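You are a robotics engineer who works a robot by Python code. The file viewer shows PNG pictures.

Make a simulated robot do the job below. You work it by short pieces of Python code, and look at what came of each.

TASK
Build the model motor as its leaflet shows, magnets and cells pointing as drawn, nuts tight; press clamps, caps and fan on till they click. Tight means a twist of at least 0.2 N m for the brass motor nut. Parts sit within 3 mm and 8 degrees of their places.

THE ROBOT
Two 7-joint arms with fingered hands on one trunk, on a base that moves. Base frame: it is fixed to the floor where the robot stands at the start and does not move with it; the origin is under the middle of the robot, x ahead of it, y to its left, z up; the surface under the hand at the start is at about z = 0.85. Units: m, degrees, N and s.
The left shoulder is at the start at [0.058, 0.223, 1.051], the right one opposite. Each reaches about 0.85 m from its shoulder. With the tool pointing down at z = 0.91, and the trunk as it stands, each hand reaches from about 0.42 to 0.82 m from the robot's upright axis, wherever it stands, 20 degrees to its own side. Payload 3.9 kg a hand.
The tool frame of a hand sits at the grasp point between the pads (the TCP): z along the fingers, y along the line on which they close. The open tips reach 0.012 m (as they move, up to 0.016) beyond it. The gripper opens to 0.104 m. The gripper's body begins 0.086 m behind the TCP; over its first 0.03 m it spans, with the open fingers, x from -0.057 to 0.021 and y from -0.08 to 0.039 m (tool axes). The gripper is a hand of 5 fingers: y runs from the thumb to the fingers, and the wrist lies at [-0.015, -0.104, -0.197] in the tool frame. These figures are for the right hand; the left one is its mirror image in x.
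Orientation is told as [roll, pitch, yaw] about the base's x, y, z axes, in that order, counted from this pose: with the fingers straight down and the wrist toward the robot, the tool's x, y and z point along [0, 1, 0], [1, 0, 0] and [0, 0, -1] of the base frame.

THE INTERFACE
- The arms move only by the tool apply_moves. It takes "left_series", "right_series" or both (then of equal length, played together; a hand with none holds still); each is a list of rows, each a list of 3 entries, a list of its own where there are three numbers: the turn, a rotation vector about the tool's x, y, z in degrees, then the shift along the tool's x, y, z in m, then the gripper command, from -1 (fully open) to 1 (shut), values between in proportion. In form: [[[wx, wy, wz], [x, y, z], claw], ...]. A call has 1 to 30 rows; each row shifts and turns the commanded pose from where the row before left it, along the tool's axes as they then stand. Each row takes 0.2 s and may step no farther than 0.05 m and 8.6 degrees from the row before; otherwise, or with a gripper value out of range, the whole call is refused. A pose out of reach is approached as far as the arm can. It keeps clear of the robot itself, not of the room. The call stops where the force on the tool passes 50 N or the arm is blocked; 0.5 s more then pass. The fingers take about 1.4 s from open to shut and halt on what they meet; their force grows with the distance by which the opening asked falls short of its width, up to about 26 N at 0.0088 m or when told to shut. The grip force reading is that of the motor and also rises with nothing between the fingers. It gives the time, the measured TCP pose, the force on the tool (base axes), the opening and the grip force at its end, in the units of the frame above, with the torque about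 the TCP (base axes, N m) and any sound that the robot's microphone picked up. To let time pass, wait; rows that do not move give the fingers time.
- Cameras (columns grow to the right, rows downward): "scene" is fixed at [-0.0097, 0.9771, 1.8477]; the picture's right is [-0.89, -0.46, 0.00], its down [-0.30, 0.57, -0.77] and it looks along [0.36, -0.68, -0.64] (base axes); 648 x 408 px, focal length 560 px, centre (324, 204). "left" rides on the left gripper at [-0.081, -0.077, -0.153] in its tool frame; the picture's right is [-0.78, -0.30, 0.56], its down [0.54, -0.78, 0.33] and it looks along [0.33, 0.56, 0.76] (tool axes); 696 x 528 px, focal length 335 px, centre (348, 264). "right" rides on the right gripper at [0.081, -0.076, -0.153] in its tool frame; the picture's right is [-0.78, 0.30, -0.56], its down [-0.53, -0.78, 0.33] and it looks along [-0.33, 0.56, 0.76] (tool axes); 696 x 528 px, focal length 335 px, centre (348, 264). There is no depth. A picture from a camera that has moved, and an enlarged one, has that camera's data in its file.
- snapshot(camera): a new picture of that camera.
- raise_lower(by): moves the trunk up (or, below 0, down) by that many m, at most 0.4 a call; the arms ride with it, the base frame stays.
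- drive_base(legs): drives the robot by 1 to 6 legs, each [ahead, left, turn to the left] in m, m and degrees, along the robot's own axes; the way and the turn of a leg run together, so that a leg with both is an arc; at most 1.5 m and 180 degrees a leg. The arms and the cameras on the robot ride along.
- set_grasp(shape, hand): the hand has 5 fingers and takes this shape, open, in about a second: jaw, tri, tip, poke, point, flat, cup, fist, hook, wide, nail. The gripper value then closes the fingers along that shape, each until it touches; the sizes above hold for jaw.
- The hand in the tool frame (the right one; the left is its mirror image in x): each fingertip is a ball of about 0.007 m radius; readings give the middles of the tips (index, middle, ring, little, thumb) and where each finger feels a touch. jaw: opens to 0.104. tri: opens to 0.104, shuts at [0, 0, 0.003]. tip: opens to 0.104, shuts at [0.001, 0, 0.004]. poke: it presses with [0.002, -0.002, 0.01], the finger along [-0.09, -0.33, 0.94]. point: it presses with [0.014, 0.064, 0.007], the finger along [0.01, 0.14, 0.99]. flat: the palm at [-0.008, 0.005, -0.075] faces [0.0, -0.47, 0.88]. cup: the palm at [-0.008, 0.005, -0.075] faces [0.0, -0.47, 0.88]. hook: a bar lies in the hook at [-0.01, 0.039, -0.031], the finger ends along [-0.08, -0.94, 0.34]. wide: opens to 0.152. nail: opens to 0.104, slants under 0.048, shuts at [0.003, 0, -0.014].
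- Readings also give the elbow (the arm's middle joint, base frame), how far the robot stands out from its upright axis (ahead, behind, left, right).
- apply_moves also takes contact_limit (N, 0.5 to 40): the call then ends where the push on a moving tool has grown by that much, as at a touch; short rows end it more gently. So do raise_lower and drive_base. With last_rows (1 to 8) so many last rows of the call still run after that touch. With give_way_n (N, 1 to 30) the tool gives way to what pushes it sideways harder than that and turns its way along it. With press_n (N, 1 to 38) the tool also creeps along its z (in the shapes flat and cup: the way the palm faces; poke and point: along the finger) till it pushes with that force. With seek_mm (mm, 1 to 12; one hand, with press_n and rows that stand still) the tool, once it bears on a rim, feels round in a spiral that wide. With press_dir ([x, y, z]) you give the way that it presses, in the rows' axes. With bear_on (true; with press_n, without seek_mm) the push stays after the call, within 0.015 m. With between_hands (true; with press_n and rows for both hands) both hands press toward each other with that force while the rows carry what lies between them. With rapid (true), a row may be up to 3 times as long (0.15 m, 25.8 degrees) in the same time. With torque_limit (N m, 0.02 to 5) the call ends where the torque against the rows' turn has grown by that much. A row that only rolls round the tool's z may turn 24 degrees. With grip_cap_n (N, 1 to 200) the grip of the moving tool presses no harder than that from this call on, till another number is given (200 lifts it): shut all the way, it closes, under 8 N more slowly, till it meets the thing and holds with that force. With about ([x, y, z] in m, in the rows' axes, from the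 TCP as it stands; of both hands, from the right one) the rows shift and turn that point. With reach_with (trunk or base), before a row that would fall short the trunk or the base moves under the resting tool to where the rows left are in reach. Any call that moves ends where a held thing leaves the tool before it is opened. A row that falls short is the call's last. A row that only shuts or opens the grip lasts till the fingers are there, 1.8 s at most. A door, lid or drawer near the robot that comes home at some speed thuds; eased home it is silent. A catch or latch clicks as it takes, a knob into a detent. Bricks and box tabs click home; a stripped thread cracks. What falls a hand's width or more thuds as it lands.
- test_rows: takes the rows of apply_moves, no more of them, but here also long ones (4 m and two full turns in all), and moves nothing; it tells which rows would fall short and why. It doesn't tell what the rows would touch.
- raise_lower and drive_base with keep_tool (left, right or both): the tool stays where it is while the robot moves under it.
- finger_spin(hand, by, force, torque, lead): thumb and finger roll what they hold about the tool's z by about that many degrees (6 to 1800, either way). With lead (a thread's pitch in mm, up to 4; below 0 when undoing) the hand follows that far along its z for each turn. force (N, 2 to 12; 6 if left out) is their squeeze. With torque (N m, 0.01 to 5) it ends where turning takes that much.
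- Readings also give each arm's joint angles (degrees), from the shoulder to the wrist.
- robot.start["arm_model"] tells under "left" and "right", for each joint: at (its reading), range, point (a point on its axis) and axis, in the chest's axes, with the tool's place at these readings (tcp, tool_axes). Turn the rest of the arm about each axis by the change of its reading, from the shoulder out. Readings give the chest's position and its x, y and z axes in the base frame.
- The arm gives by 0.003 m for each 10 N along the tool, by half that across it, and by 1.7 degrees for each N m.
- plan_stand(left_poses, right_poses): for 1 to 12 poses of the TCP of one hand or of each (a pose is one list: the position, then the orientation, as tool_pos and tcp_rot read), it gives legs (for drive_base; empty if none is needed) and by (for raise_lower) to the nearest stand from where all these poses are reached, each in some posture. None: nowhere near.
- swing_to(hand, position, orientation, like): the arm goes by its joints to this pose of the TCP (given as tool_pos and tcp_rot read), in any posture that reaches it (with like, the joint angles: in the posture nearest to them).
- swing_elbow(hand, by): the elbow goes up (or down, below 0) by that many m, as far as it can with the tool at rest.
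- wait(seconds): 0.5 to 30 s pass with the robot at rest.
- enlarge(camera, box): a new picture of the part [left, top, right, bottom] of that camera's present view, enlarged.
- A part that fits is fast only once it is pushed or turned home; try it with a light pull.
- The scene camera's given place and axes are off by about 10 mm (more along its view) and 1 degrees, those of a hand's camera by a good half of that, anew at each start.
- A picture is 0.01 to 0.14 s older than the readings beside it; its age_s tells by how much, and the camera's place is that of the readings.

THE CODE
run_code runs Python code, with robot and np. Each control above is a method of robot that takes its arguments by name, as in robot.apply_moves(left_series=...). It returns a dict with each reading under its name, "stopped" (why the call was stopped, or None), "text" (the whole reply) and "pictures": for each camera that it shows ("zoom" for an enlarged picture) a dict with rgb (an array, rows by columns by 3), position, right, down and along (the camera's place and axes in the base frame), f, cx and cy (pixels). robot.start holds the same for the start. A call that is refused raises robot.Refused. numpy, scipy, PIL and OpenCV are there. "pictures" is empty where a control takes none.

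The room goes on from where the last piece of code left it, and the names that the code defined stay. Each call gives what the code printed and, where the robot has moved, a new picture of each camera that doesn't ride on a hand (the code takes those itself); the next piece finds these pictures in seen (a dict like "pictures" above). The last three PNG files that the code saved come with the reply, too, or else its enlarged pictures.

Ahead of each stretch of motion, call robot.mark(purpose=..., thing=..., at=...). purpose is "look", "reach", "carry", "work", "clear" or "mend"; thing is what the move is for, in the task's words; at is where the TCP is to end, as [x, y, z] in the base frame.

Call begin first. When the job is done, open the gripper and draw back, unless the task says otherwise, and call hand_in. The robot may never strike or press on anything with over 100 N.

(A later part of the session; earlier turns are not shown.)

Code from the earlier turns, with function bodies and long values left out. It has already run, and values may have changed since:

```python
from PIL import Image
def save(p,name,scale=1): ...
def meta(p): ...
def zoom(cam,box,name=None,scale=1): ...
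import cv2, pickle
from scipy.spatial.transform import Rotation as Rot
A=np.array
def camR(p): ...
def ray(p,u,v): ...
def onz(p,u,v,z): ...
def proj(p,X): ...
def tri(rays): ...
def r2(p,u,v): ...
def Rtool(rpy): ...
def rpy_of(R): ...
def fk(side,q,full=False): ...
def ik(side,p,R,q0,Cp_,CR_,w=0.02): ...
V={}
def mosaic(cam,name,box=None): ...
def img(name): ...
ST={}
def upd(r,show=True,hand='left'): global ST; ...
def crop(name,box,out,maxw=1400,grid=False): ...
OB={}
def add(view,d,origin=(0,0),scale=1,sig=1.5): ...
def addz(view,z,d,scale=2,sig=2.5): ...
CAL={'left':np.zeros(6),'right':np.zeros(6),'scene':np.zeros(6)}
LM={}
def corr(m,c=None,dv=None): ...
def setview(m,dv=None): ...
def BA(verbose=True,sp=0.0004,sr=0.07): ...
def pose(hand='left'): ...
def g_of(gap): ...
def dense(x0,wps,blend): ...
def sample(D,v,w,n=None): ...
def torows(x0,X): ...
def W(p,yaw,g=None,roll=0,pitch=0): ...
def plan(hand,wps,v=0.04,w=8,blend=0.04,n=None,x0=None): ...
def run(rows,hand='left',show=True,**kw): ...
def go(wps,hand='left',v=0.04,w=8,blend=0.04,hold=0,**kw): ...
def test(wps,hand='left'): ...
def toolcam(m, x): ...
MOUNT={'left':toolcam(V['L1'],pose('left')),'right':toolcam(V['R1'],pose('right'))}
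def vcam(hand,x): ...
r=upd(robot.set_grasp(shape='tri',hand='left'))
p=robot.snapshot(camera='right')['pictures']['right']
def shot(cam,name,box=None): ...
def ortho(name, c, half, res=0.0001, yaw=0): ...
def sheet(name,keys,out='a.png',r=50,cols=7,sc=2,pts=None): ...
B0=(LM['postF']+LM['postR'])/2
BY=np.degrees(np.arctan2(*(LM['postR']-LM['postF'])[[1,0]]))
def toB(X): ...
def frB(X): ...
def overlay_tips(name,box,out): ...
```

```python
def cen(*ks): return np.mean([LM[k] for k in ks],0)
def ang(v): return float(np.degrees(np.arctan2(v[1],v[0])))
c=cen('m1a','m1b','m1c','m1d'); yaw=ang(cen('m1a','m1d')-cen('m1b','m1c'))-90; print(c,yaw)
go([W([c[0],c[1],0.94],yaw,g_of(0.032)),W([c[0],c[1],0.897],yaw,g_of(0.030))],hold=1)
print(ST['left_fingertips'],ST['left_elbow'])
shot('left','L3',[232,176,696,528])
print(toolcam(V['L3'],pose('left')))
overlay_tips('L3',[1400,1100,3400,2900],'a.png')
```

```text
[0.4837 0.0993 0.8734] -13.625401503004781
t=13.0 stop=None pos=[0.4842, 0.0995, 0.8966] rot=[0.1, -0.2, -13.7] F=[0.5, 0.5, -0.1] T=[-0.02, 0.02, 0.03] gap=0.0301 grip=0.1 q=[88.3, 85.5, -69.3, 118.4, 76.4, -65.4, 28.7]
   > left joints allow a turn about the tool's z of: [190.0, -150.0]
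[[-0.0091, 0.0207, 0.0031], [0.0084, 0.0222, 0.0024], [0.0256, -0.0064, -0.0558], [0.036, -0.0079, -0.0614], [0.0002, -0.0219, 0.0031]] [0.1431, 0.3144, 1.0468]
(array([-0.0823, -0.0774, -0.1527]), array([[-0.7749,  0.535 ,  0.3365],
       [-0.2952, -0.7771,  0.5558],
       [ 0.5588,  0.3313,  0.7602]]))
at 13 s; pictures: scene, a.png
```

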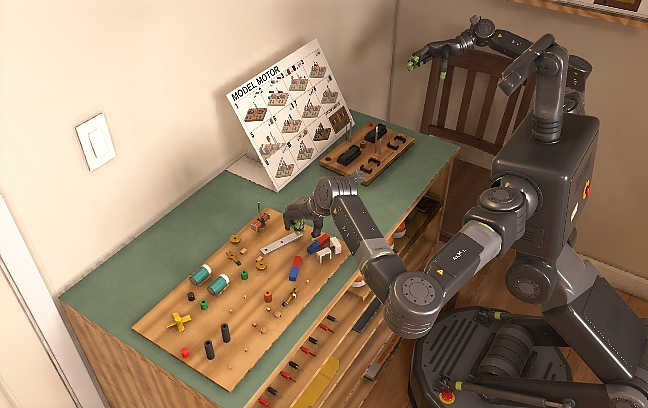

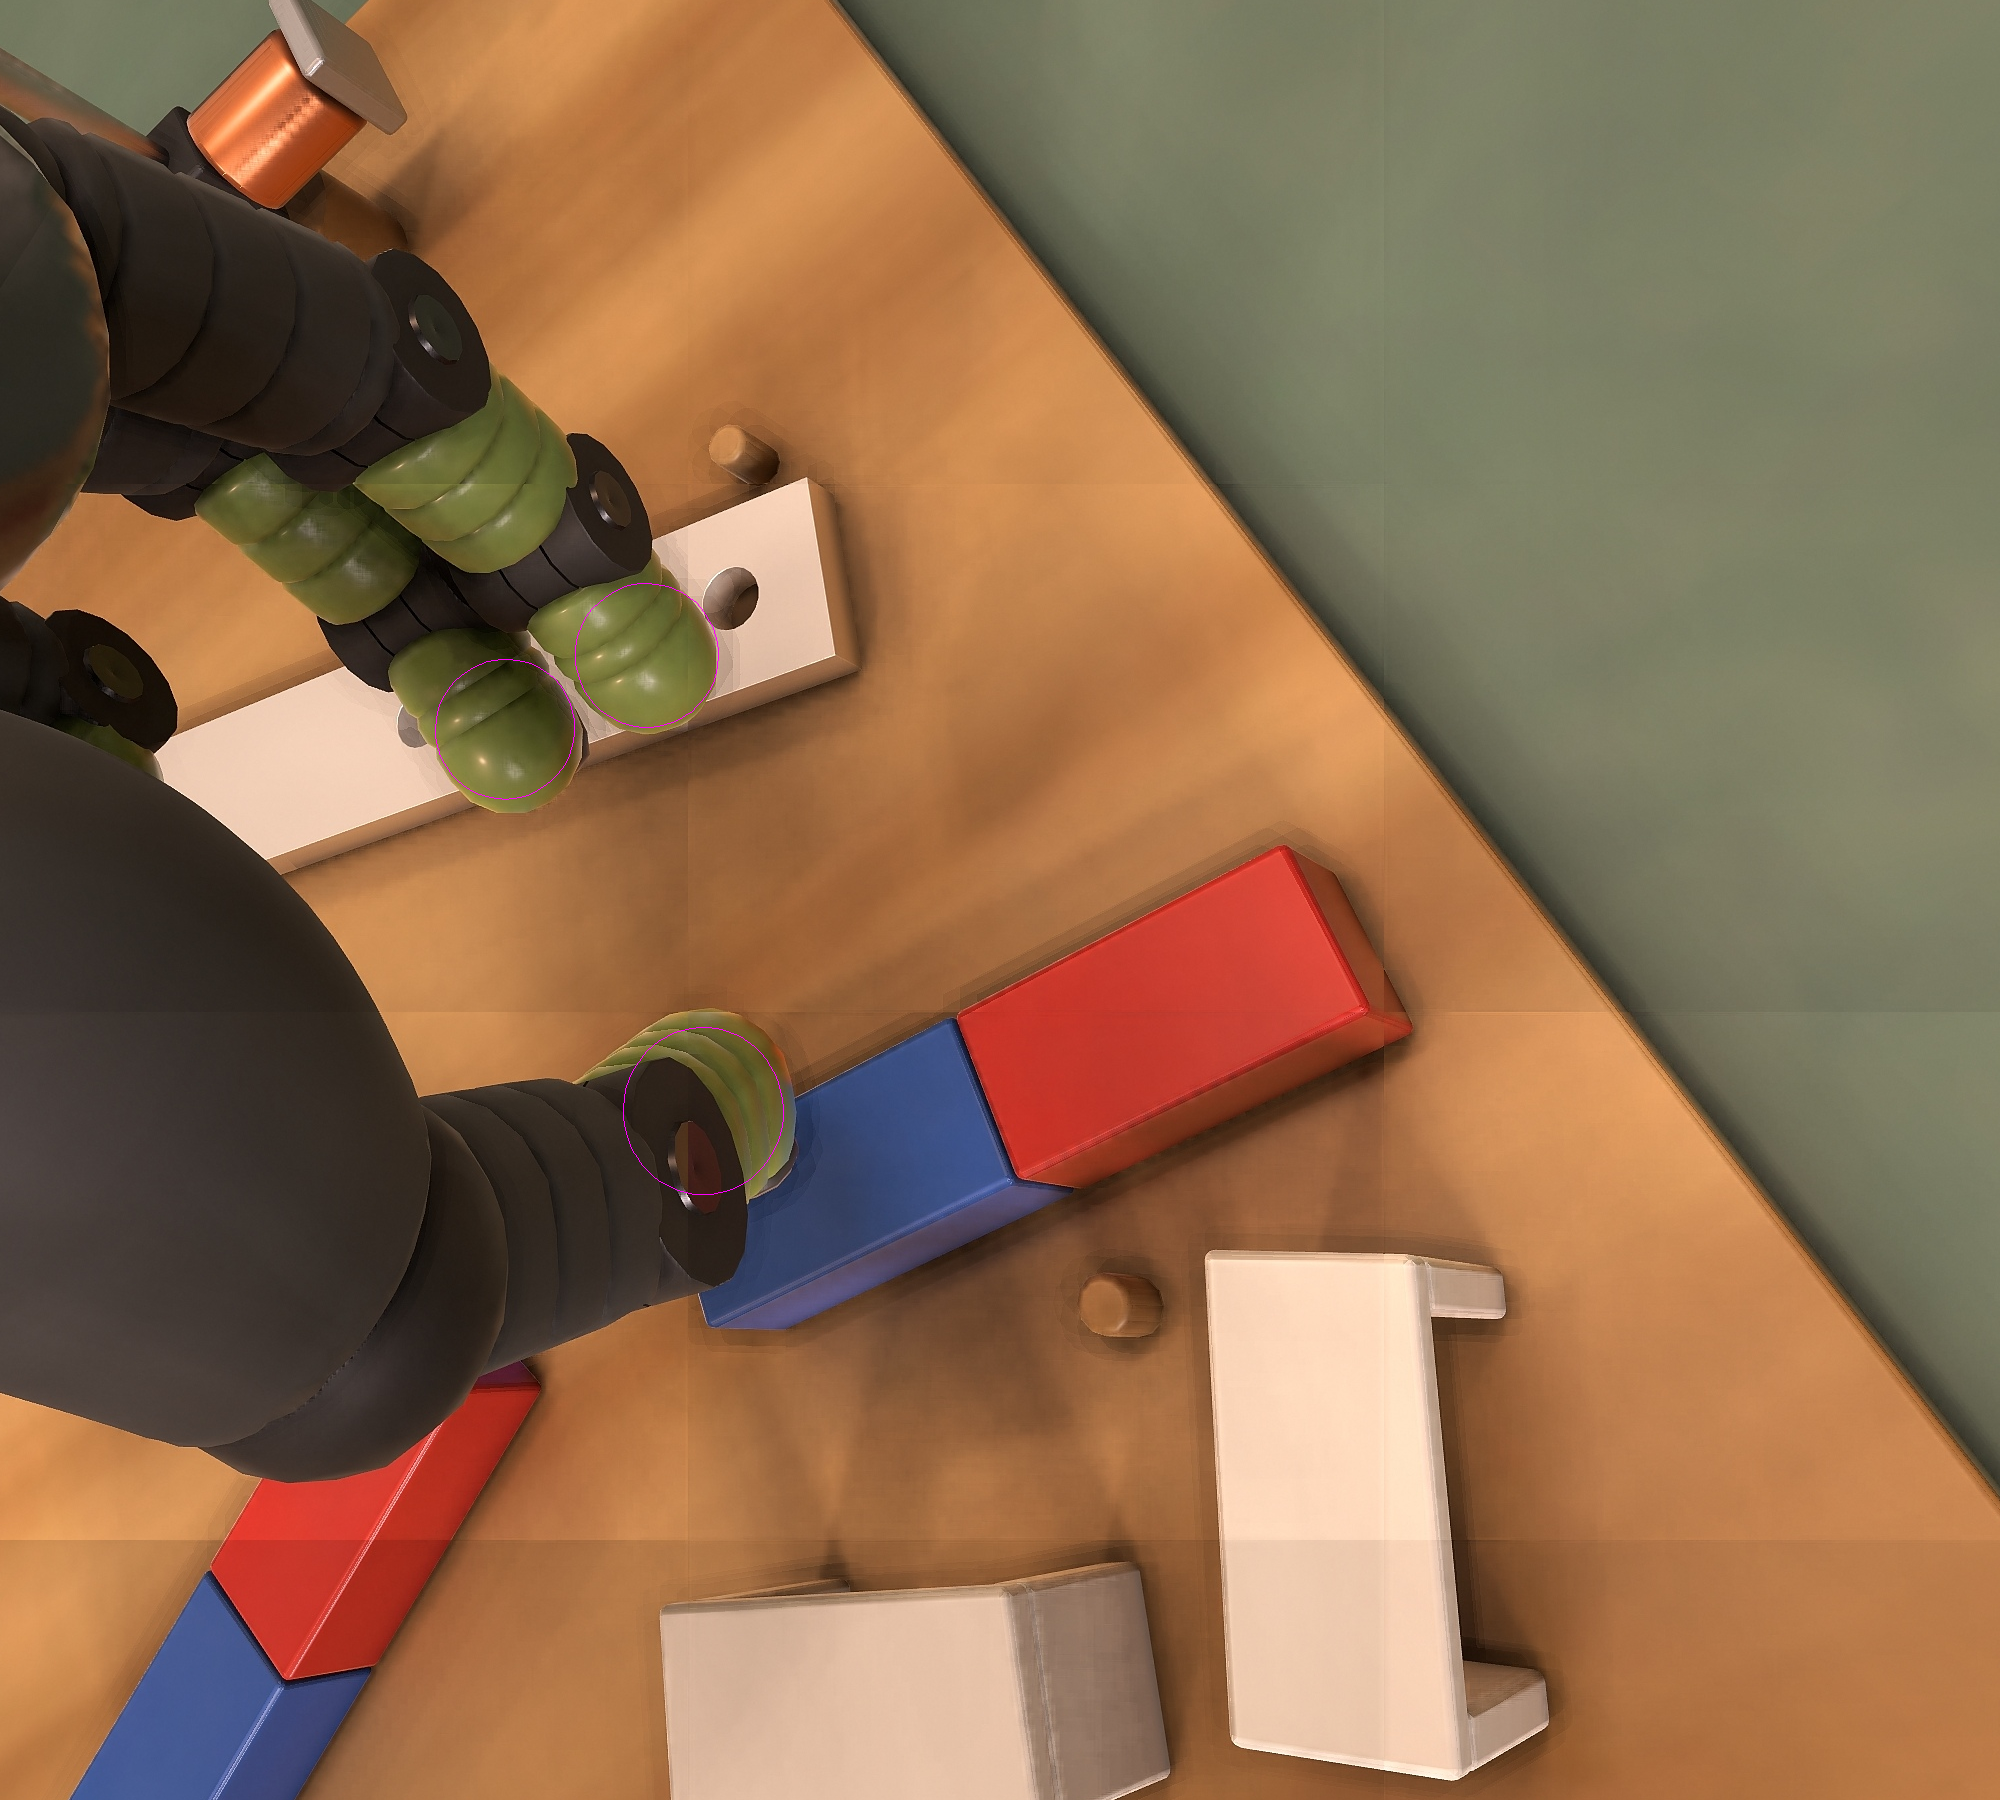

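```python
add('L3',dict(pR=(731,598),pc2=(807,478),pc3=(835,656),m1b=(1284,844),m1c=(1368,1012),m1d=(707,1328),cAa=(1204,1251),cAb=(1415,1257),cAc=(1462,1779),cAd=(1231,1744),cBa=(660,1606),cBb=(1008,1590)),(1400,1100),sig=2)
BA()
# the tool pose as the camera sees it
TC=[toolcam(V[n],V[n]['x']) for n in ('L2','L3')]+[MOUNT['left']]
MOUNT['left']=(np.mean([t[0] for t in TC],0),Rot.from_matrix(A([t[1] for t in TC])).mean().as_matrix())
def toolpose(name):
    m=V[name]; c=CAL[m['cam']]; C=camR(m)@Rot.from_rotvec(c[3:]).as_matrix().T; pc=m['position']-C@c[:3]
    t,Rm=MOUNT[m['cam']]; R=C@Rm.T; return pc-R@t,R
def tp(name): p,R=toolpose(name); return np.r_[p,rpy_of(R)]
print(tp('L3'),V['L3']['x'])
c=cen('m1a','m1b','m1c','m1d'); yaw=ang(cen('m1a','m1d')-cen('m1b','m1c'))-90; print(c,yaw)
```

```text
left mm [ 4.97 -3.26  0.81] deg [-0.083  0.051  0.013] sd [2.05 2.09 2.03] [0.118 0.114 0.106]
right mm [ 7.76  1.31 -1.41] deg [ 0.162 -0.17   0.211] sd [1.84 2.48 1.95] [0.099 0.131 0.116]
scene mm [ 8.08 -3.57  2.08] deg [-0.629  0.277  0.645] sd [5.27 6.56 5.15] [0.237 0.185 0.213]
L0 37 rms 1.34 dv [-0.13 -0.06  0.26] [-0.02 -0.05 -0.06] [('m1c', 6.1)]
L1 40 rms 1.29 dv [-0.11  0.22  0.07] [0.   0.06 0.06] []
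L2 24 rms 1.39 dv [-0.08  0.04 -0.43] [ 0.04  0.04 -0.04] []
L3 12 rms 148.47 dv [ 0.33 -0.29  0.05] [-0.02 -0.05  0.03] [('pc2', 4.2), ('m1b', 301.8), ('m1c', 331.8), ('m1d', 251.5)]
R0 31 rms 1.62 dv [ 0.14 -0.03 -0.24] [0.04 0.02 0.02] [('postF', 4.1)]
R1 28 rms 1.73 dv [-0.2   0.09  0.38] [ 0.01 -0.01  0.01] [('mhR4', 5.1)]
R2 27 rms 1.13 dv [ 0.09  0.02 -0.1 ] [-0.04  0.01 -0.03] []
S0 24 rms 0.98 dv [-0. -0.  0.] [ 0.  0. -0.] []
[  0.4843   0.0998   0.8969   0.1991  -0.2323 -13.6179] [  0.4842   0.0995   0.8966   0.1     -0.2    -13.7   ]
[0.4836 0.0992 0.8731] -13.566891405703103
at 13 s; pictures: none, as the robot has not moved
```

```python
for k in ('m1b','m1c','m1d'): del OB[('L3',k)]
BA()
def px(name,uv,z,origin=(0,0),scale=1): return onz(V[name],origin[0]+uv[0]/scale,origin[1]+uv[1]/scale,z)
zt=cen('m1a','m1b','m1c','m1d')[2]
q=[px('L3',uv,zt,(1400,1100)) for uv in [(1284,844),(1368,1012),(707,1328),(957,1017),(1016,1178)]]
print(A(q),np.linalg.norm(q[1]-q[2]),np.linalg.norm(q[0]-q[1]),ang(q[2]-q[1])-90)
shot('scene','S1',[108,136,432,408])
a=img('S0')[1150:2400,750:2200]; b=img('S1')[1150:2400,750:2200]
Image.fromarray(np.hstack([a,b])).resize((2000,862)).save('a.png')
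```

```text
left mm [ 6.09 -2.23  0.85] deg [-0.062  0.065 -0.002] sd [2.07 2.08 2.03] [0.117 0.113 0.106]
right mm [ 7.08  2.54 -1.34] deg [ 0.176 -0.17   0.206] sd [1.83 2.51 1.95] [0.099 0.13  0.115]
scene mm [ 9.87 -3.35  4.51] deg [-0.636  0.258  0.638] sd [5.33 6.55 5.18] [0.237 0.187 0.214]
L0 37 rms 0.77 dv [-0.12 -0.13  0.31] [-0.03 -0.05 -0.05] []
L1 40 rms 1.2 dv [-0.08  0.34  0.13] [0.02 0.05 0.07] []
L2 24 rms 1.09 dv [-0.17 -0.08 -0.18] [ 0.04  0.02 -0.03] []
L3 9 rms 1.05 dv [ 0.38 -0.18 -0.27] [-0.03 -0.02  0.01] []
R0 31 rms 1.54 dv [ 0.13 -0.08 -0.26] [0.02 0.02 0.01] [('postF', 4.1)]
R1 28 rms 1.73 dv [-0.18  0.13  0.41] [ 0.02 -0.02  0.01] [('mhR4', 5.1)]
R2 27 rms 1.13 dv [ 0.07  0.04 -0.1 ] [-0.04  0.01 -0.02] []
S0 24 rms 0.96 dv [-0. -0. -0.] [ 0.  0. -0.] []
[[0.4528 0.0527 0.8739]
 [0.4377 0.0567 0.8739]
 [0.4554 0.1239 0.8739]
 [0.4613 0.086  0.8739]
 [0.4467 0.0901 0.8739]] 0.0694629681346293 0.01562554817897153 -14.768071827223835
at 13 s; pictures: a.png
```

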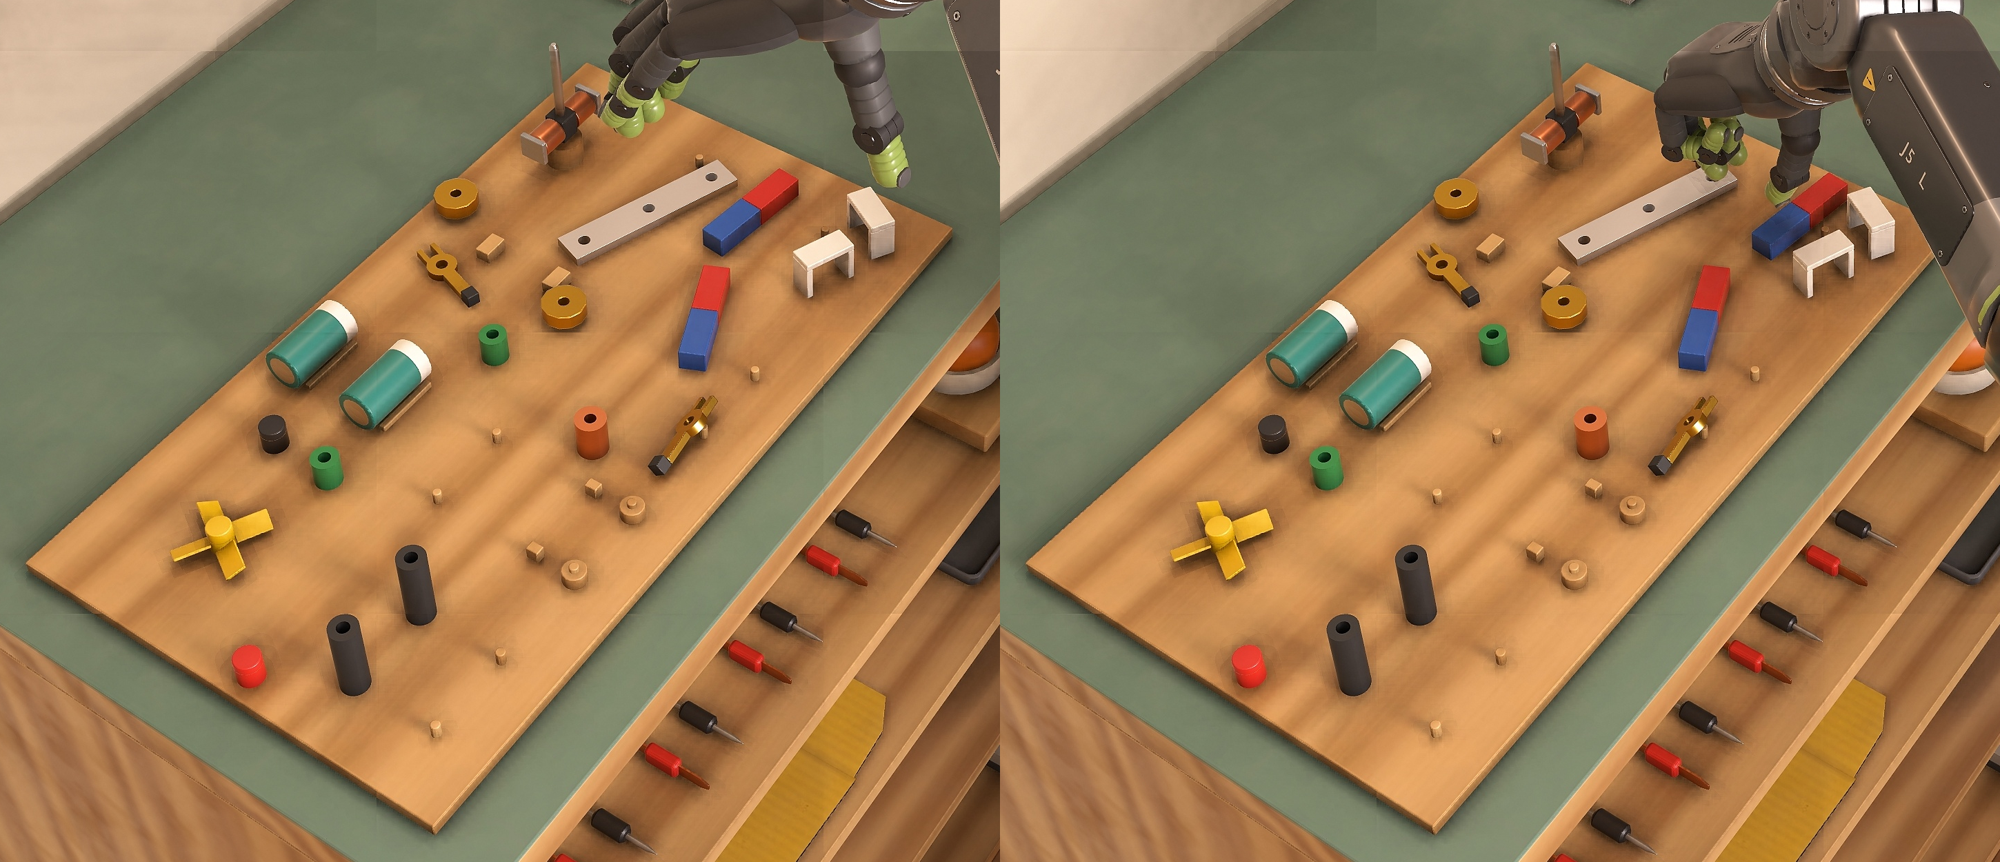

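```python
add('L3',dict(pegB=(1106,1299),pegA=(729,443)),(1400,1100),sig=2); add('L2',dict(pegB=(1100,1252),pegA=(779,646)),(1700,1100),sig=2); add('L0',dict(pegB=(1091,899),pegA=(856,494)),(2500,500),sig=2)
BA(False); print(LM['pegB'],LM['pegA'])
q=[px('L3',uv,zt,(1400,1100)) for uv in [(1284,844),(1368,1012),(707,1328),(957,1017),(1016,1178)]]
c=(q[0]+q[2])/2; yaw=ang(q[2]-q[1])-90; print(c,yaw)
def loc(X,c,yaw): return Rot.from_euler('z',-yaw,degrees=True).apply(A(X)-c)*1e3
for k in ['pegB','cAa','cAb','cAd','cBa','cBb','cBc','m2c','m2b']: print(k,np.round(loc(LM[k],c,yaw),1))
o,P=ortho('L3',c,0.06,0.00012,yaw); Image.fromarray(o).save('a.png')
```

```text
[0.4359 0.0918 0.867 ] [0.534  0.071  0.8674]
[0.4541 0.0883 0.8739] -14.763911101312516
pegB [-18.5  -1.2  -6.9]
cAa [-21.4 -17.8  12. ]
cAb [-27.5 -32.3  11.9]
cAd [-51.7  -5.3  12.1]
cBa [-29.5  39.1  12. ]
cBb [-37.8   7.4  12.3]
cBc [-52.7  11.1  12.6]
m2c [-2.8 64.6  0.2]
m2b [10.3 72.9 -0.3]
at 13 s; pictures: a.png
```

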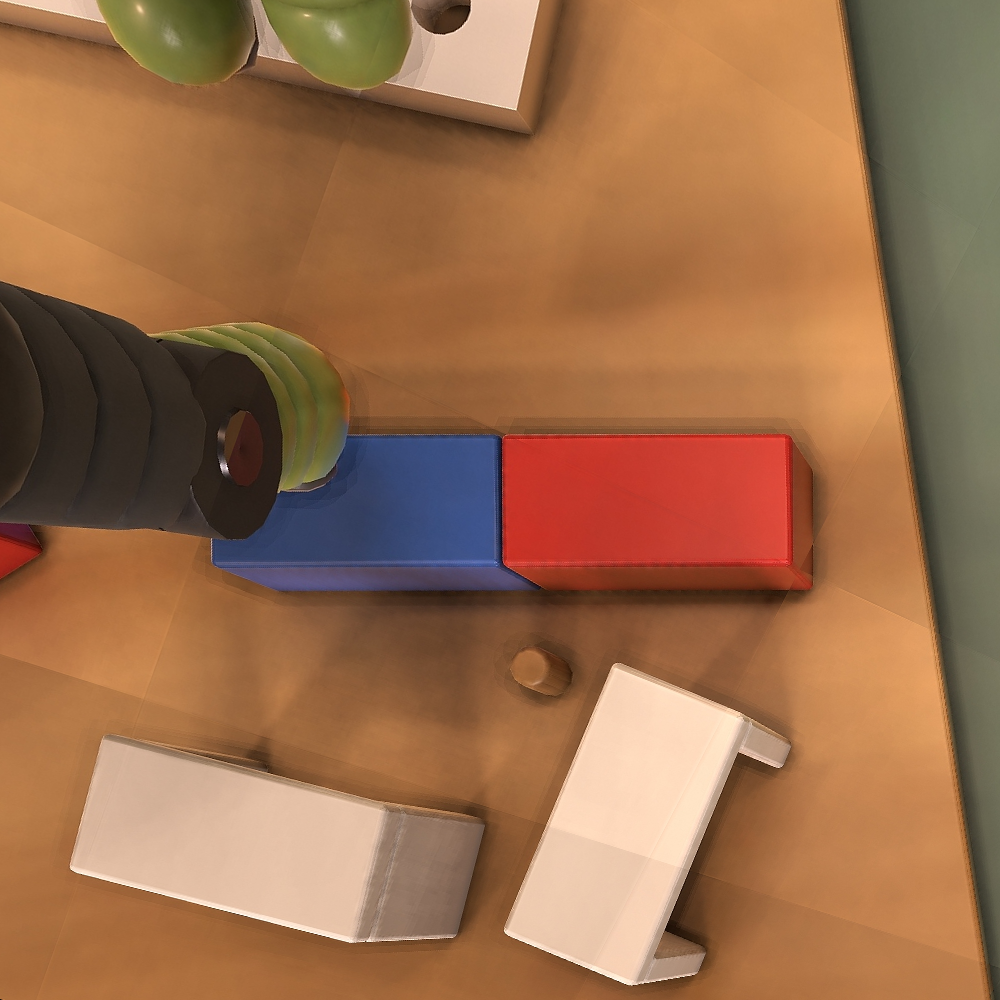

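```python
def off(c,yaw,dx,dy,z=None):
    p=A(c)+Rot.from_euler('z',yaw,degrees=True).apply([dx,dy,0])
    if z is not None: p[2]=z
    return p
g=off(c,yaw,0.0015,0.0108,0.874)
robot.mark(purpose='reach',thing='magnet',at=g.tolist())
go([W([g[0],g[1],0.893],yaw,g_of(0.026)),W(g,yaw)],v=0.01,blend=0.008,contact_limit=4)
print(ST['left_fingertips'])
z=zoom('left',[260,230,460,382],'a.png',2)
```

```text
t=15.2 stop=None pos=[0.4566, 0.0971, 0.873] rot=[-0.1, 0.2, -15.1] F=[-0.1, -0.3, 0.1] T=[0.0, 0.03, -0.02] gap=0.0258 grip=0.1 q=[85.1, 90.0, -70.9, 123.6, 75.4, -60.7, 29.4]
   > left joints allow a turn about the tool's z of: [200.0, -140.0]
[[-0.0079, 0.0203, 0.004], [0.0083, 0.0199, 0.0039], [0.0245, -0.0073, -0.0544], [0.036, -0.0079, -0.0614], [-0.0003, -0.0204, 0.0038]]
at 15 s; pictures: scene, a.png
```

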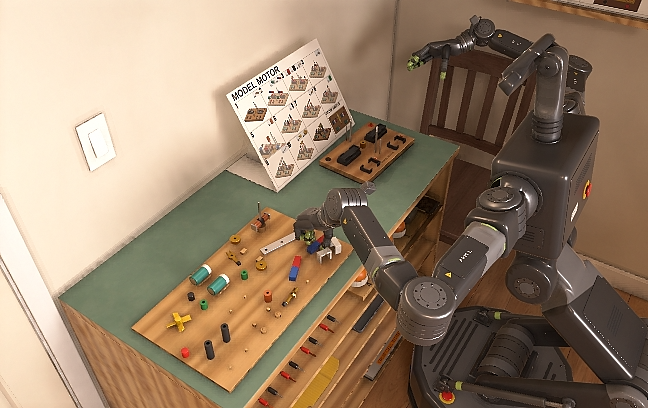

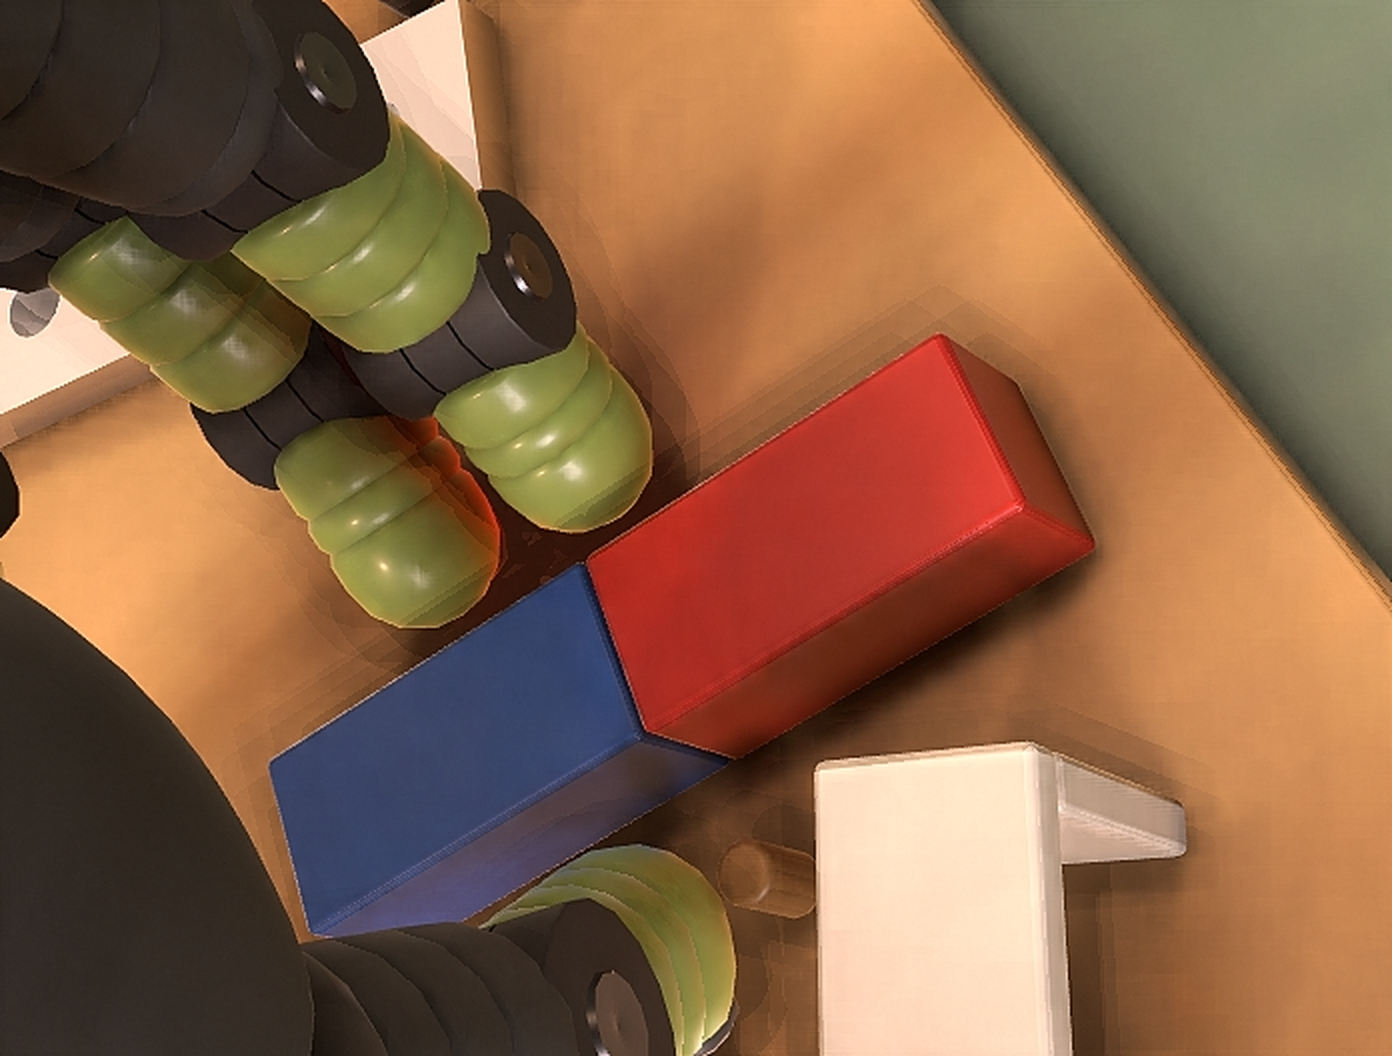

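```python
def grip(g=1,cap=12,hand='left',**kw): return run([[[0,0,0],[0,0,0],g]],hand,grip_cap_n=cap,**kw)
r=grip(1,14); print(r['left_fingertips'])
shot('left','L4',[232,176,464,440]); print(tp('L4'))
crop('L4',[1500,1300,2800,2400],'a.png',1300)
x=pose()
test([W([x[0],x[1],0.96],x[5]),W(frB([0,0.12,1.02]),BY),W(frB([0,-0.063,1.02]),BY),W(frB([0,-0.063,0.905]),BY)])
```

```text
t=16.8 stop=None pos=[0.4568, 0.0972, 0.8726] rot=[-0.1, 0.2, -15.0] F=[-0.6, 0.9, -0.8] T=[0.04, 0.0, -0.01] gap=0.0106 grip=13.8 q=[85.0, 90.0, -70.9, 123.6, 75.4, -60.6, 29.4]
   > left_touch: [[-0.0088, 0.0066, 0.0041], [0.009, 0.0069, 0.0036], -, -, [-0.0004, -0.008, 0.0023]]
   > left joints allow a turn about the tool's z of: [200.0, -140.0]
[[-0.0083, 0.0104, 0.0045], [0.0076, 0.0107, 0.0036], [0.0246, -0.0073, -0.062], [0.0357, -0.0074, -0.0669], [0.0003, -0.0145, 0.0036]]
[  0.4578   0.0976   0.873   -0.1352   0.1232 -15.0171]
a.png origin [1500, 1300] scale 1.0
every row is in reach
left fingertips at the last pose, as now bent (base frame): [[0.527, -0.412, 0.901], [0.53, -0.395, 0.901], [0.515, -0.375, 0.968], [0.516, -0.364, 0.973], [0.504, -0.399, 0.902]]
at 17 s; pictures: scene, a.png
```

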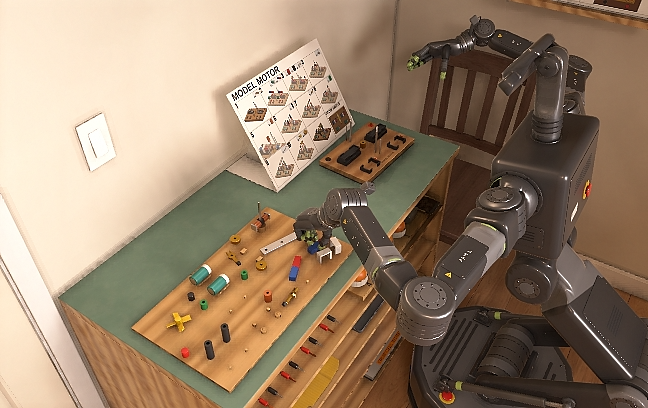

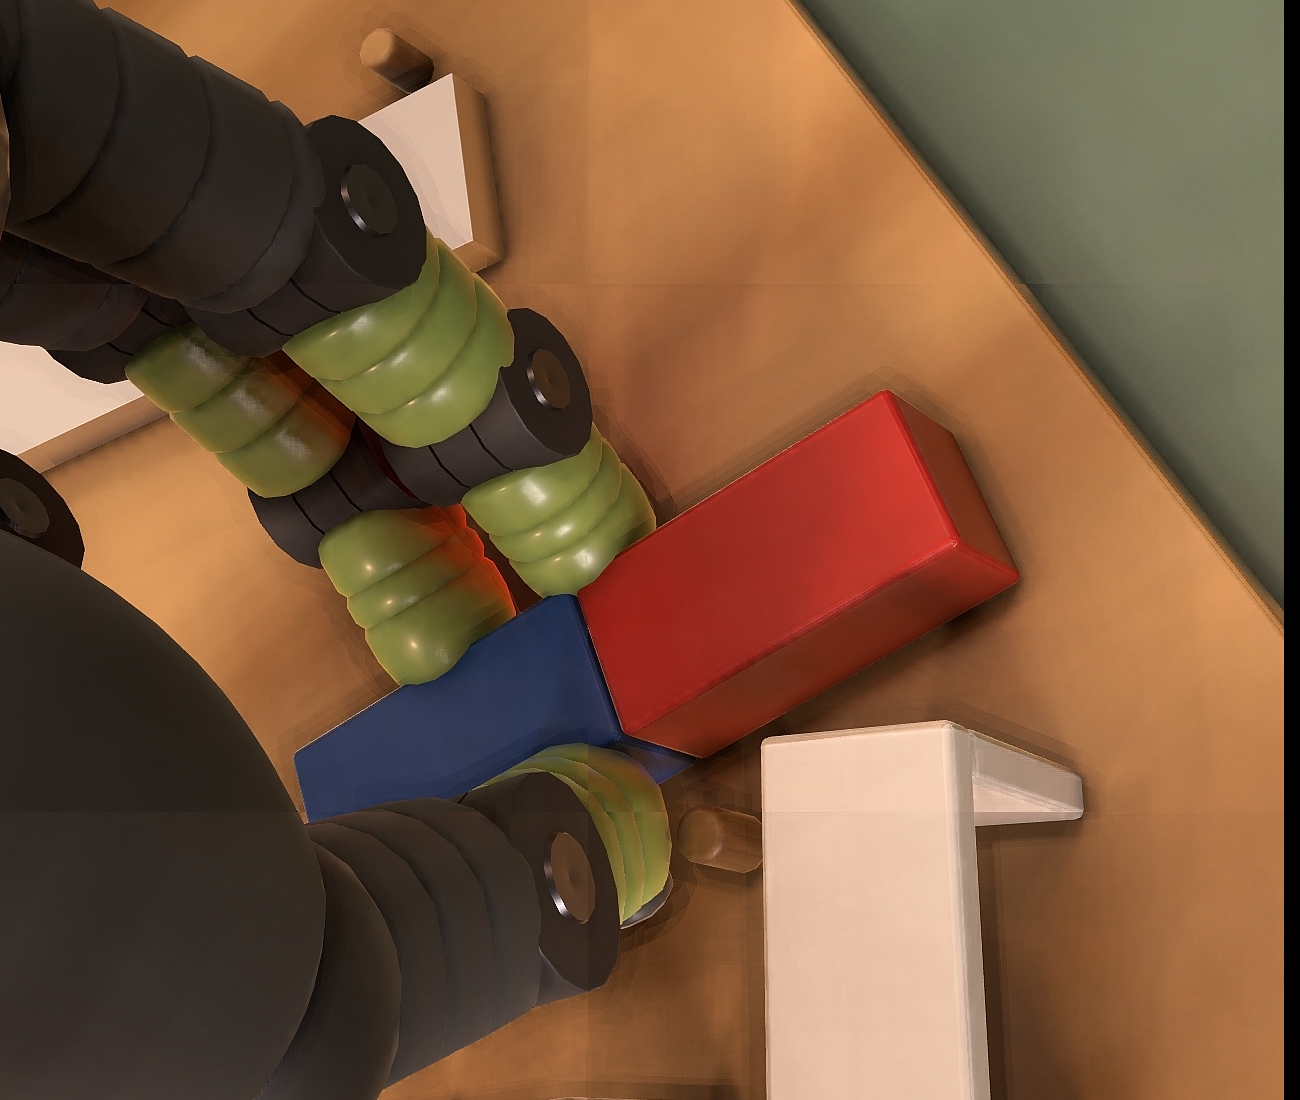

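```python
def intool(name,X): p,R=toolpose(name); return (A(X)-p)@R
qq=[px('L4',uv,zt,(1500,1300)) for uv in [(887,389),(957,541),(294,752)]]
mt=intool('L4',qq); print(mt*1e3)
x=pose(); tgt=frB([0.002,0.0835,0.92])
robot.mark(purpose='carry',thing='magnet',at=frB([0.002,0.0835,0.906]).tolist())
go([W([x[0],x[1],0.975],x[5]),W([tgt[0],tgt[1],0.975],BY),W(tgt,BY)],blend=0.05,hold=1)
shot('left','L5',[232,0,696,528]); print(tp('L5'))
crop('L5',[1500,100,4176,2900],'a.png',1400)
crop('L5',[1500,1300,2800,2400],'b.png',1300)
```

```text
[[-45.5296   4.4088  -0.7942]
 [-45.4108 -10.8832  -0.7616]
 [ 24.0433   5.1054  -0.9599]]
t=20.4 stop=None pos=[0.5434, -0.2575, 0.9201] rot=[0.3, -0.1, -9.3] F=[0.4, 0.1, -1.1] T=[0.01, 0.0, 0.01] gap=0.0103 grip=13.9 q=[99.8, 22.3, -77.8, 97.3, 56.4, -89.7, 68.9]
   > left_touch: [[-0.0084, 0.0069, 0.0043], [0.0077, 0.0068, 0.0042], -, -, [-0.0004, -0.009, 0.0033]]
   > left joints allow a turn about the tool's z of: [140.0, -110.0]
[ 0.5439 -0.2556  0.9193  0.2656 -0.0766 -9.3254]
a.png origin [1500, 100] scale 0.5
b.png origin [1500, 1300] scale 1.0
at 20 s; pictures: scene, a.png, b.png
```

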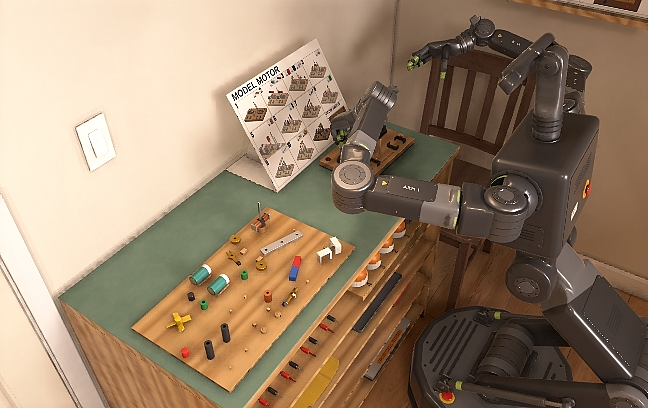

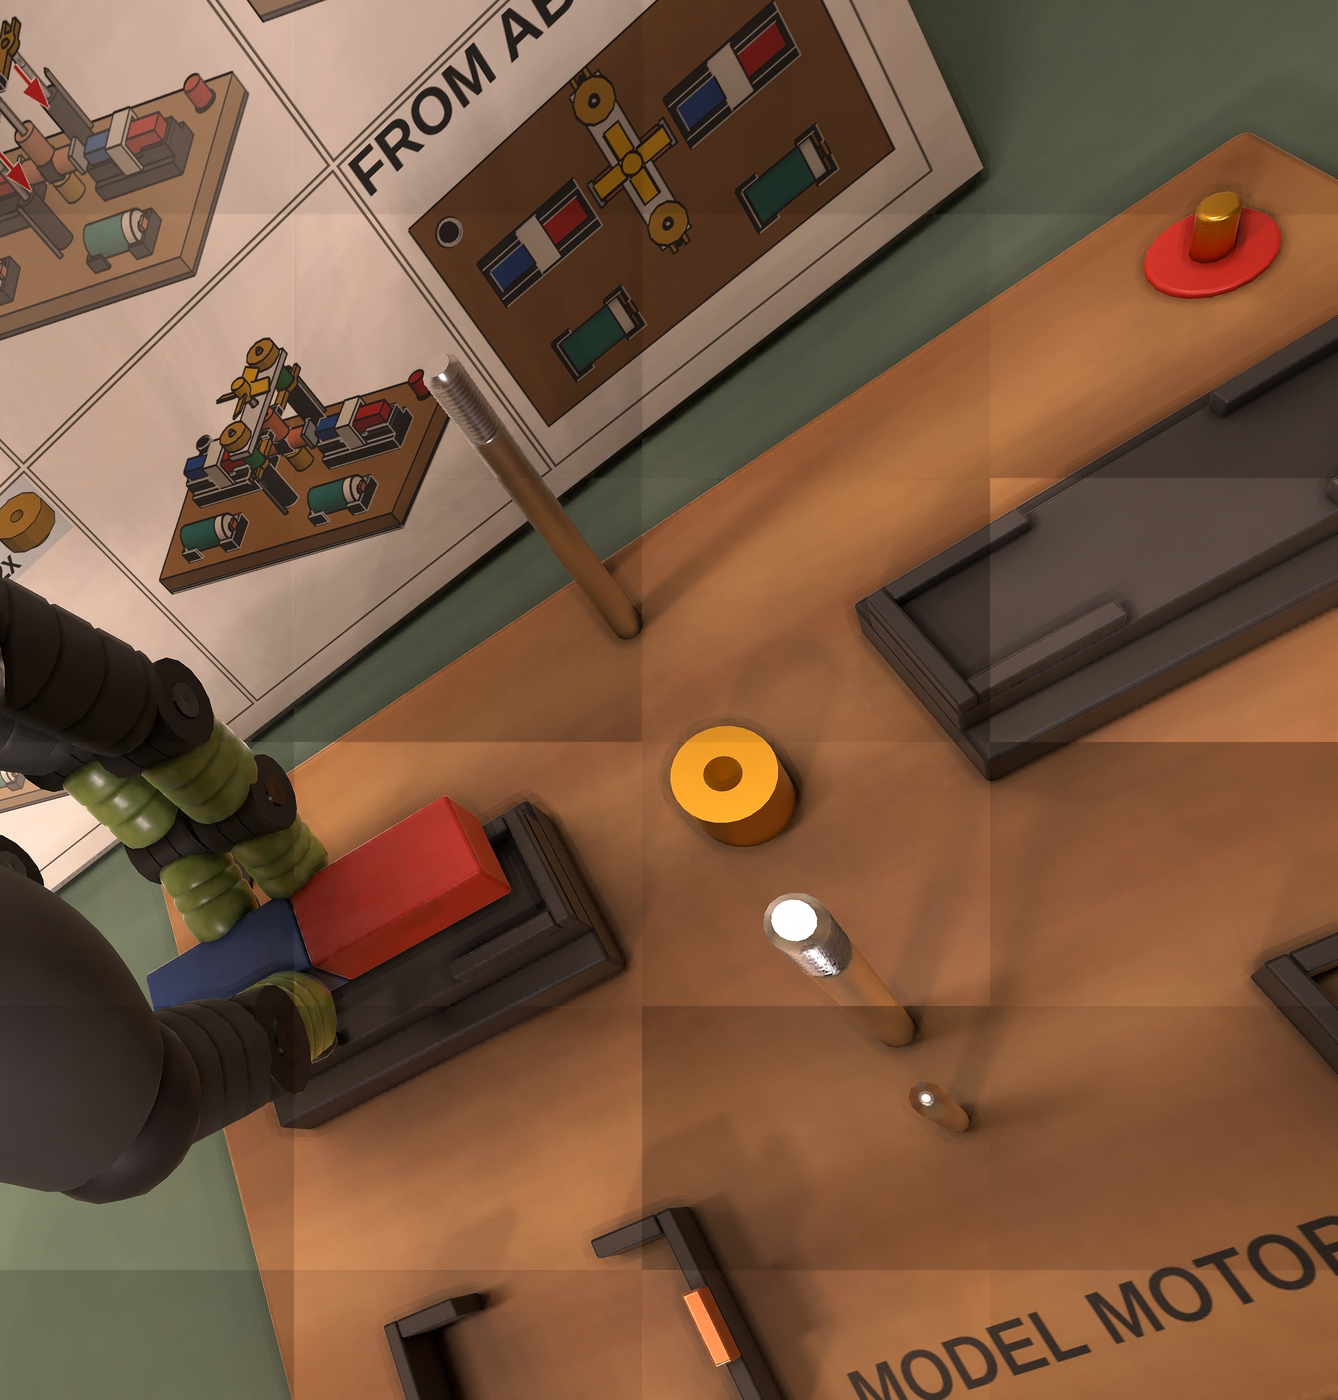

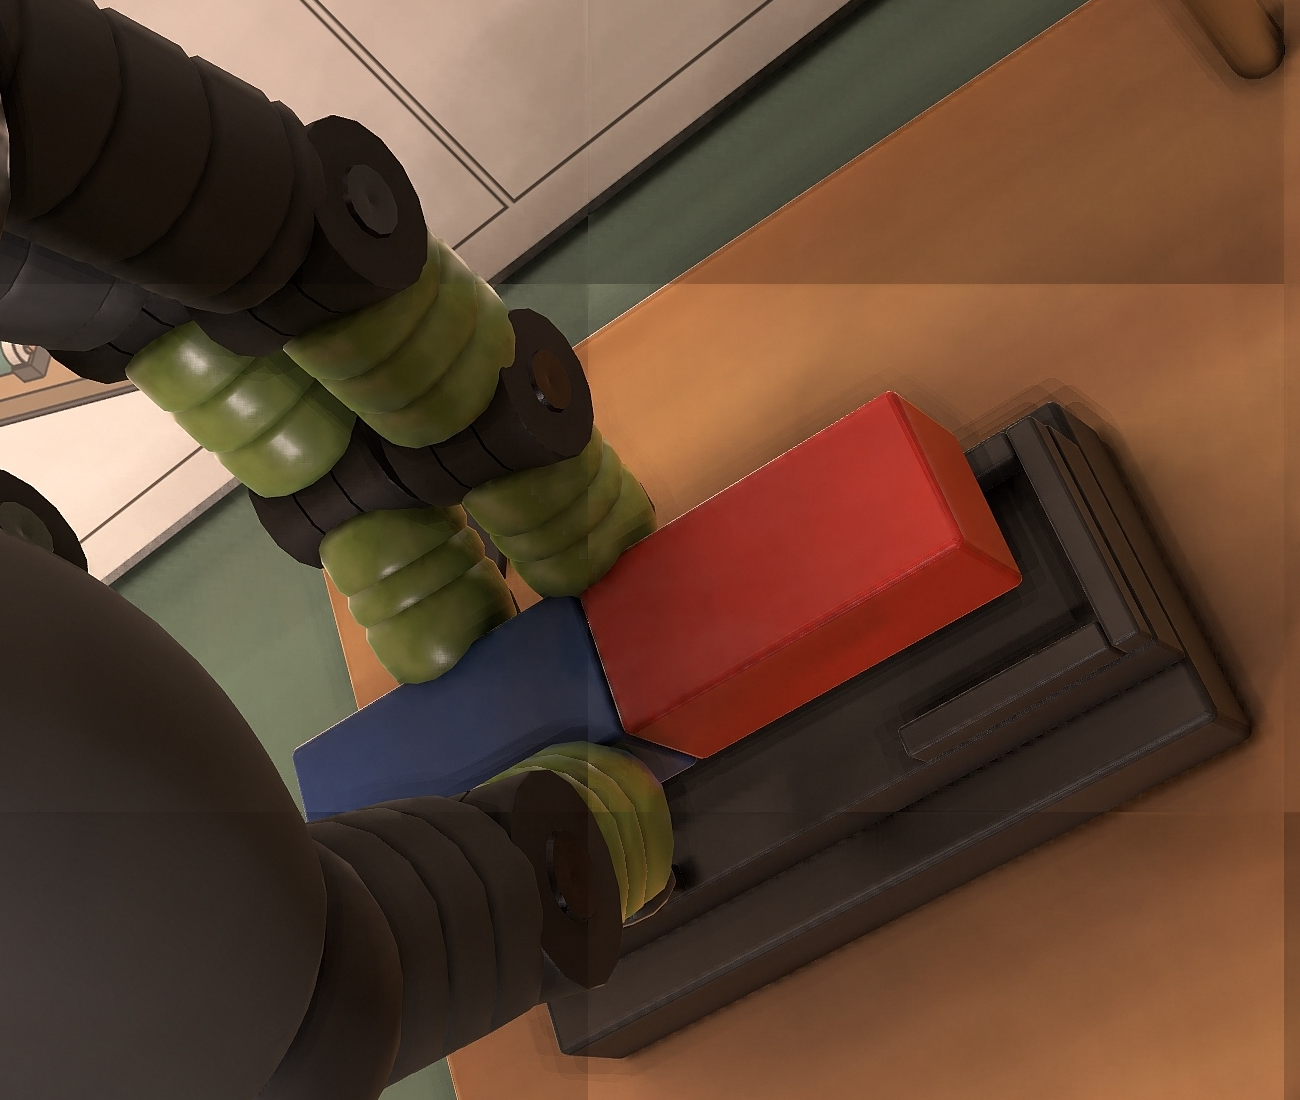

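```python
add('L5',dict(redpin=(1218,206),postR=(442,372),bearing=(723,773),postF=(794,919),pinF=(926,1098),tabL=(705,1325),bBR=(1245,133),hL3=(680,1207),hL1=(386,1326),mhR1=(866,592),mhR4=(972,701)),(1500,100),0.5,sig=2.5)
add('L5',dict(mhL2=(1030,417),mhL3=(1143,636)),(1500,1300),sig=2.5)
BA(sp=0.0007,sr=0.08)
sheet('L5',[k for (v,k) in OB if v=='L5'],r=70,cols=5)
B0=(LM['postF']+LM['postR'])/2; BY=ang(LM['postR']-LM['postF']); print(B0,BY)
for k in sorted(LM):
    if LM[k][1]<-0.1: print(k,np.round(toB(LM[k])*1e3,1),end='; ')
```

```text
left mm [ 6.11 -1.79 -0.2 ] deg [-0.063 -0.057  0.026] sd [1.92 2.34 2.11] [0.118 0.124 0.101]
right mm [ 7.17  2.58 -1.98] deg [ 0.185 -0.216  0.221] sd [1.89 2.53 2.11] [0.109 0.127 0.121]
scene mm [10.96 -4.21  3.36] deg [-0.675  0.218  0.678] sd [5.42 6.58 5.25] [0.238 0.188 0.222]
L0 39 rms 0.74 dv [-0.13 -0.19  0.49] [-0.02 -0.05 -0.05] []
L1 40 rms 1.12 dv [-0.    0.49 -0.1 ] [-0.02  0.06  0.06] []
L2 26 rms 0.99 dv [-0.1  -0.06 -0.5 ] [ 0.05  0.01 -0.03] []
L3 11 rms 0.95 dv [ 0.68  0.03 -0.57] [-0.01 -0.01  0.02] []
L5 13 rms 3.18 dv [-0.4  -0.43  0.66] [ 0.01 -0.02 -0.  ] [('hL3', 8.0), ('mhR1', 5.0), ('mhL3', 4.4)]
R0 31 rms 1.56 dv [ 0.02 -0.16 -0.15] [0.06 0.01 0.03] [('postF', 4.6)]
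R1 28 rms 2.81 dv [-0.22  0.3   0.52] [-0.   -0.01  0.  ] [('mhR4', 11.1)]
R2 27 rms 1.65 dv [ 0.24  0.07 -0.3 ] [-0.05  0.03 -0.02] [('mhR1', 4.3)]
S0 24 rms 0.94 dv [-0. -0.  0.] [ 0. -0. -0.] []
[ 0.5243 -0.3384  0.9635] -9.652147931602082
bBL [ 64.  134.6 872.4]; bBR [  64.2 -134.   871.9]; bFL [-104.4  134.6  872.2]; bearing [  0.3   0.2 889.8]; blackpin [ 46.2 115.2 884.7]; hL1 [-58.4 102.1 884.9]; hL2 [-91.5 102.2 884.9]; hL3 [-58.2  43.8 883.5]; hL4 [-91.3  44.4 883.6]; hR1 [-58.4 -44.4 884.4]; hR2 [-91.5 -43.5 882.7]; hR3 [ -58.4 -101.5  885.3]; hR4 [ -91.3 -101.5  884. ]; mhL1 [ 11.5 111.6 896.9]; mhL2 [ 11.6  34.8 897. ]; mhL3 [-11.5  34.7 896.4]; mhL4 [-11.9 111.5 896.4]; mhR1 [ 12.4 -34.5 896.6]; mhR2 [  12.  -111.8  896.4]; mhR3 [ -11.2 -111.6  896.1]; mhR4 [-12.1 -35.7 897. ]; pinF [-61.    0.2 926.5]; pinR [ 61.2  -0.3 926.3]; postF [-45.8  -0.  963.5]; postR [ 45.8  -0.  963.4]; redpin [  46.7 -115.1  883.8]; tabL [-74.7  45.9 890.5]; tabR [ -75.  -100.3  890.2];
at 20 s; pictures: a.png
```

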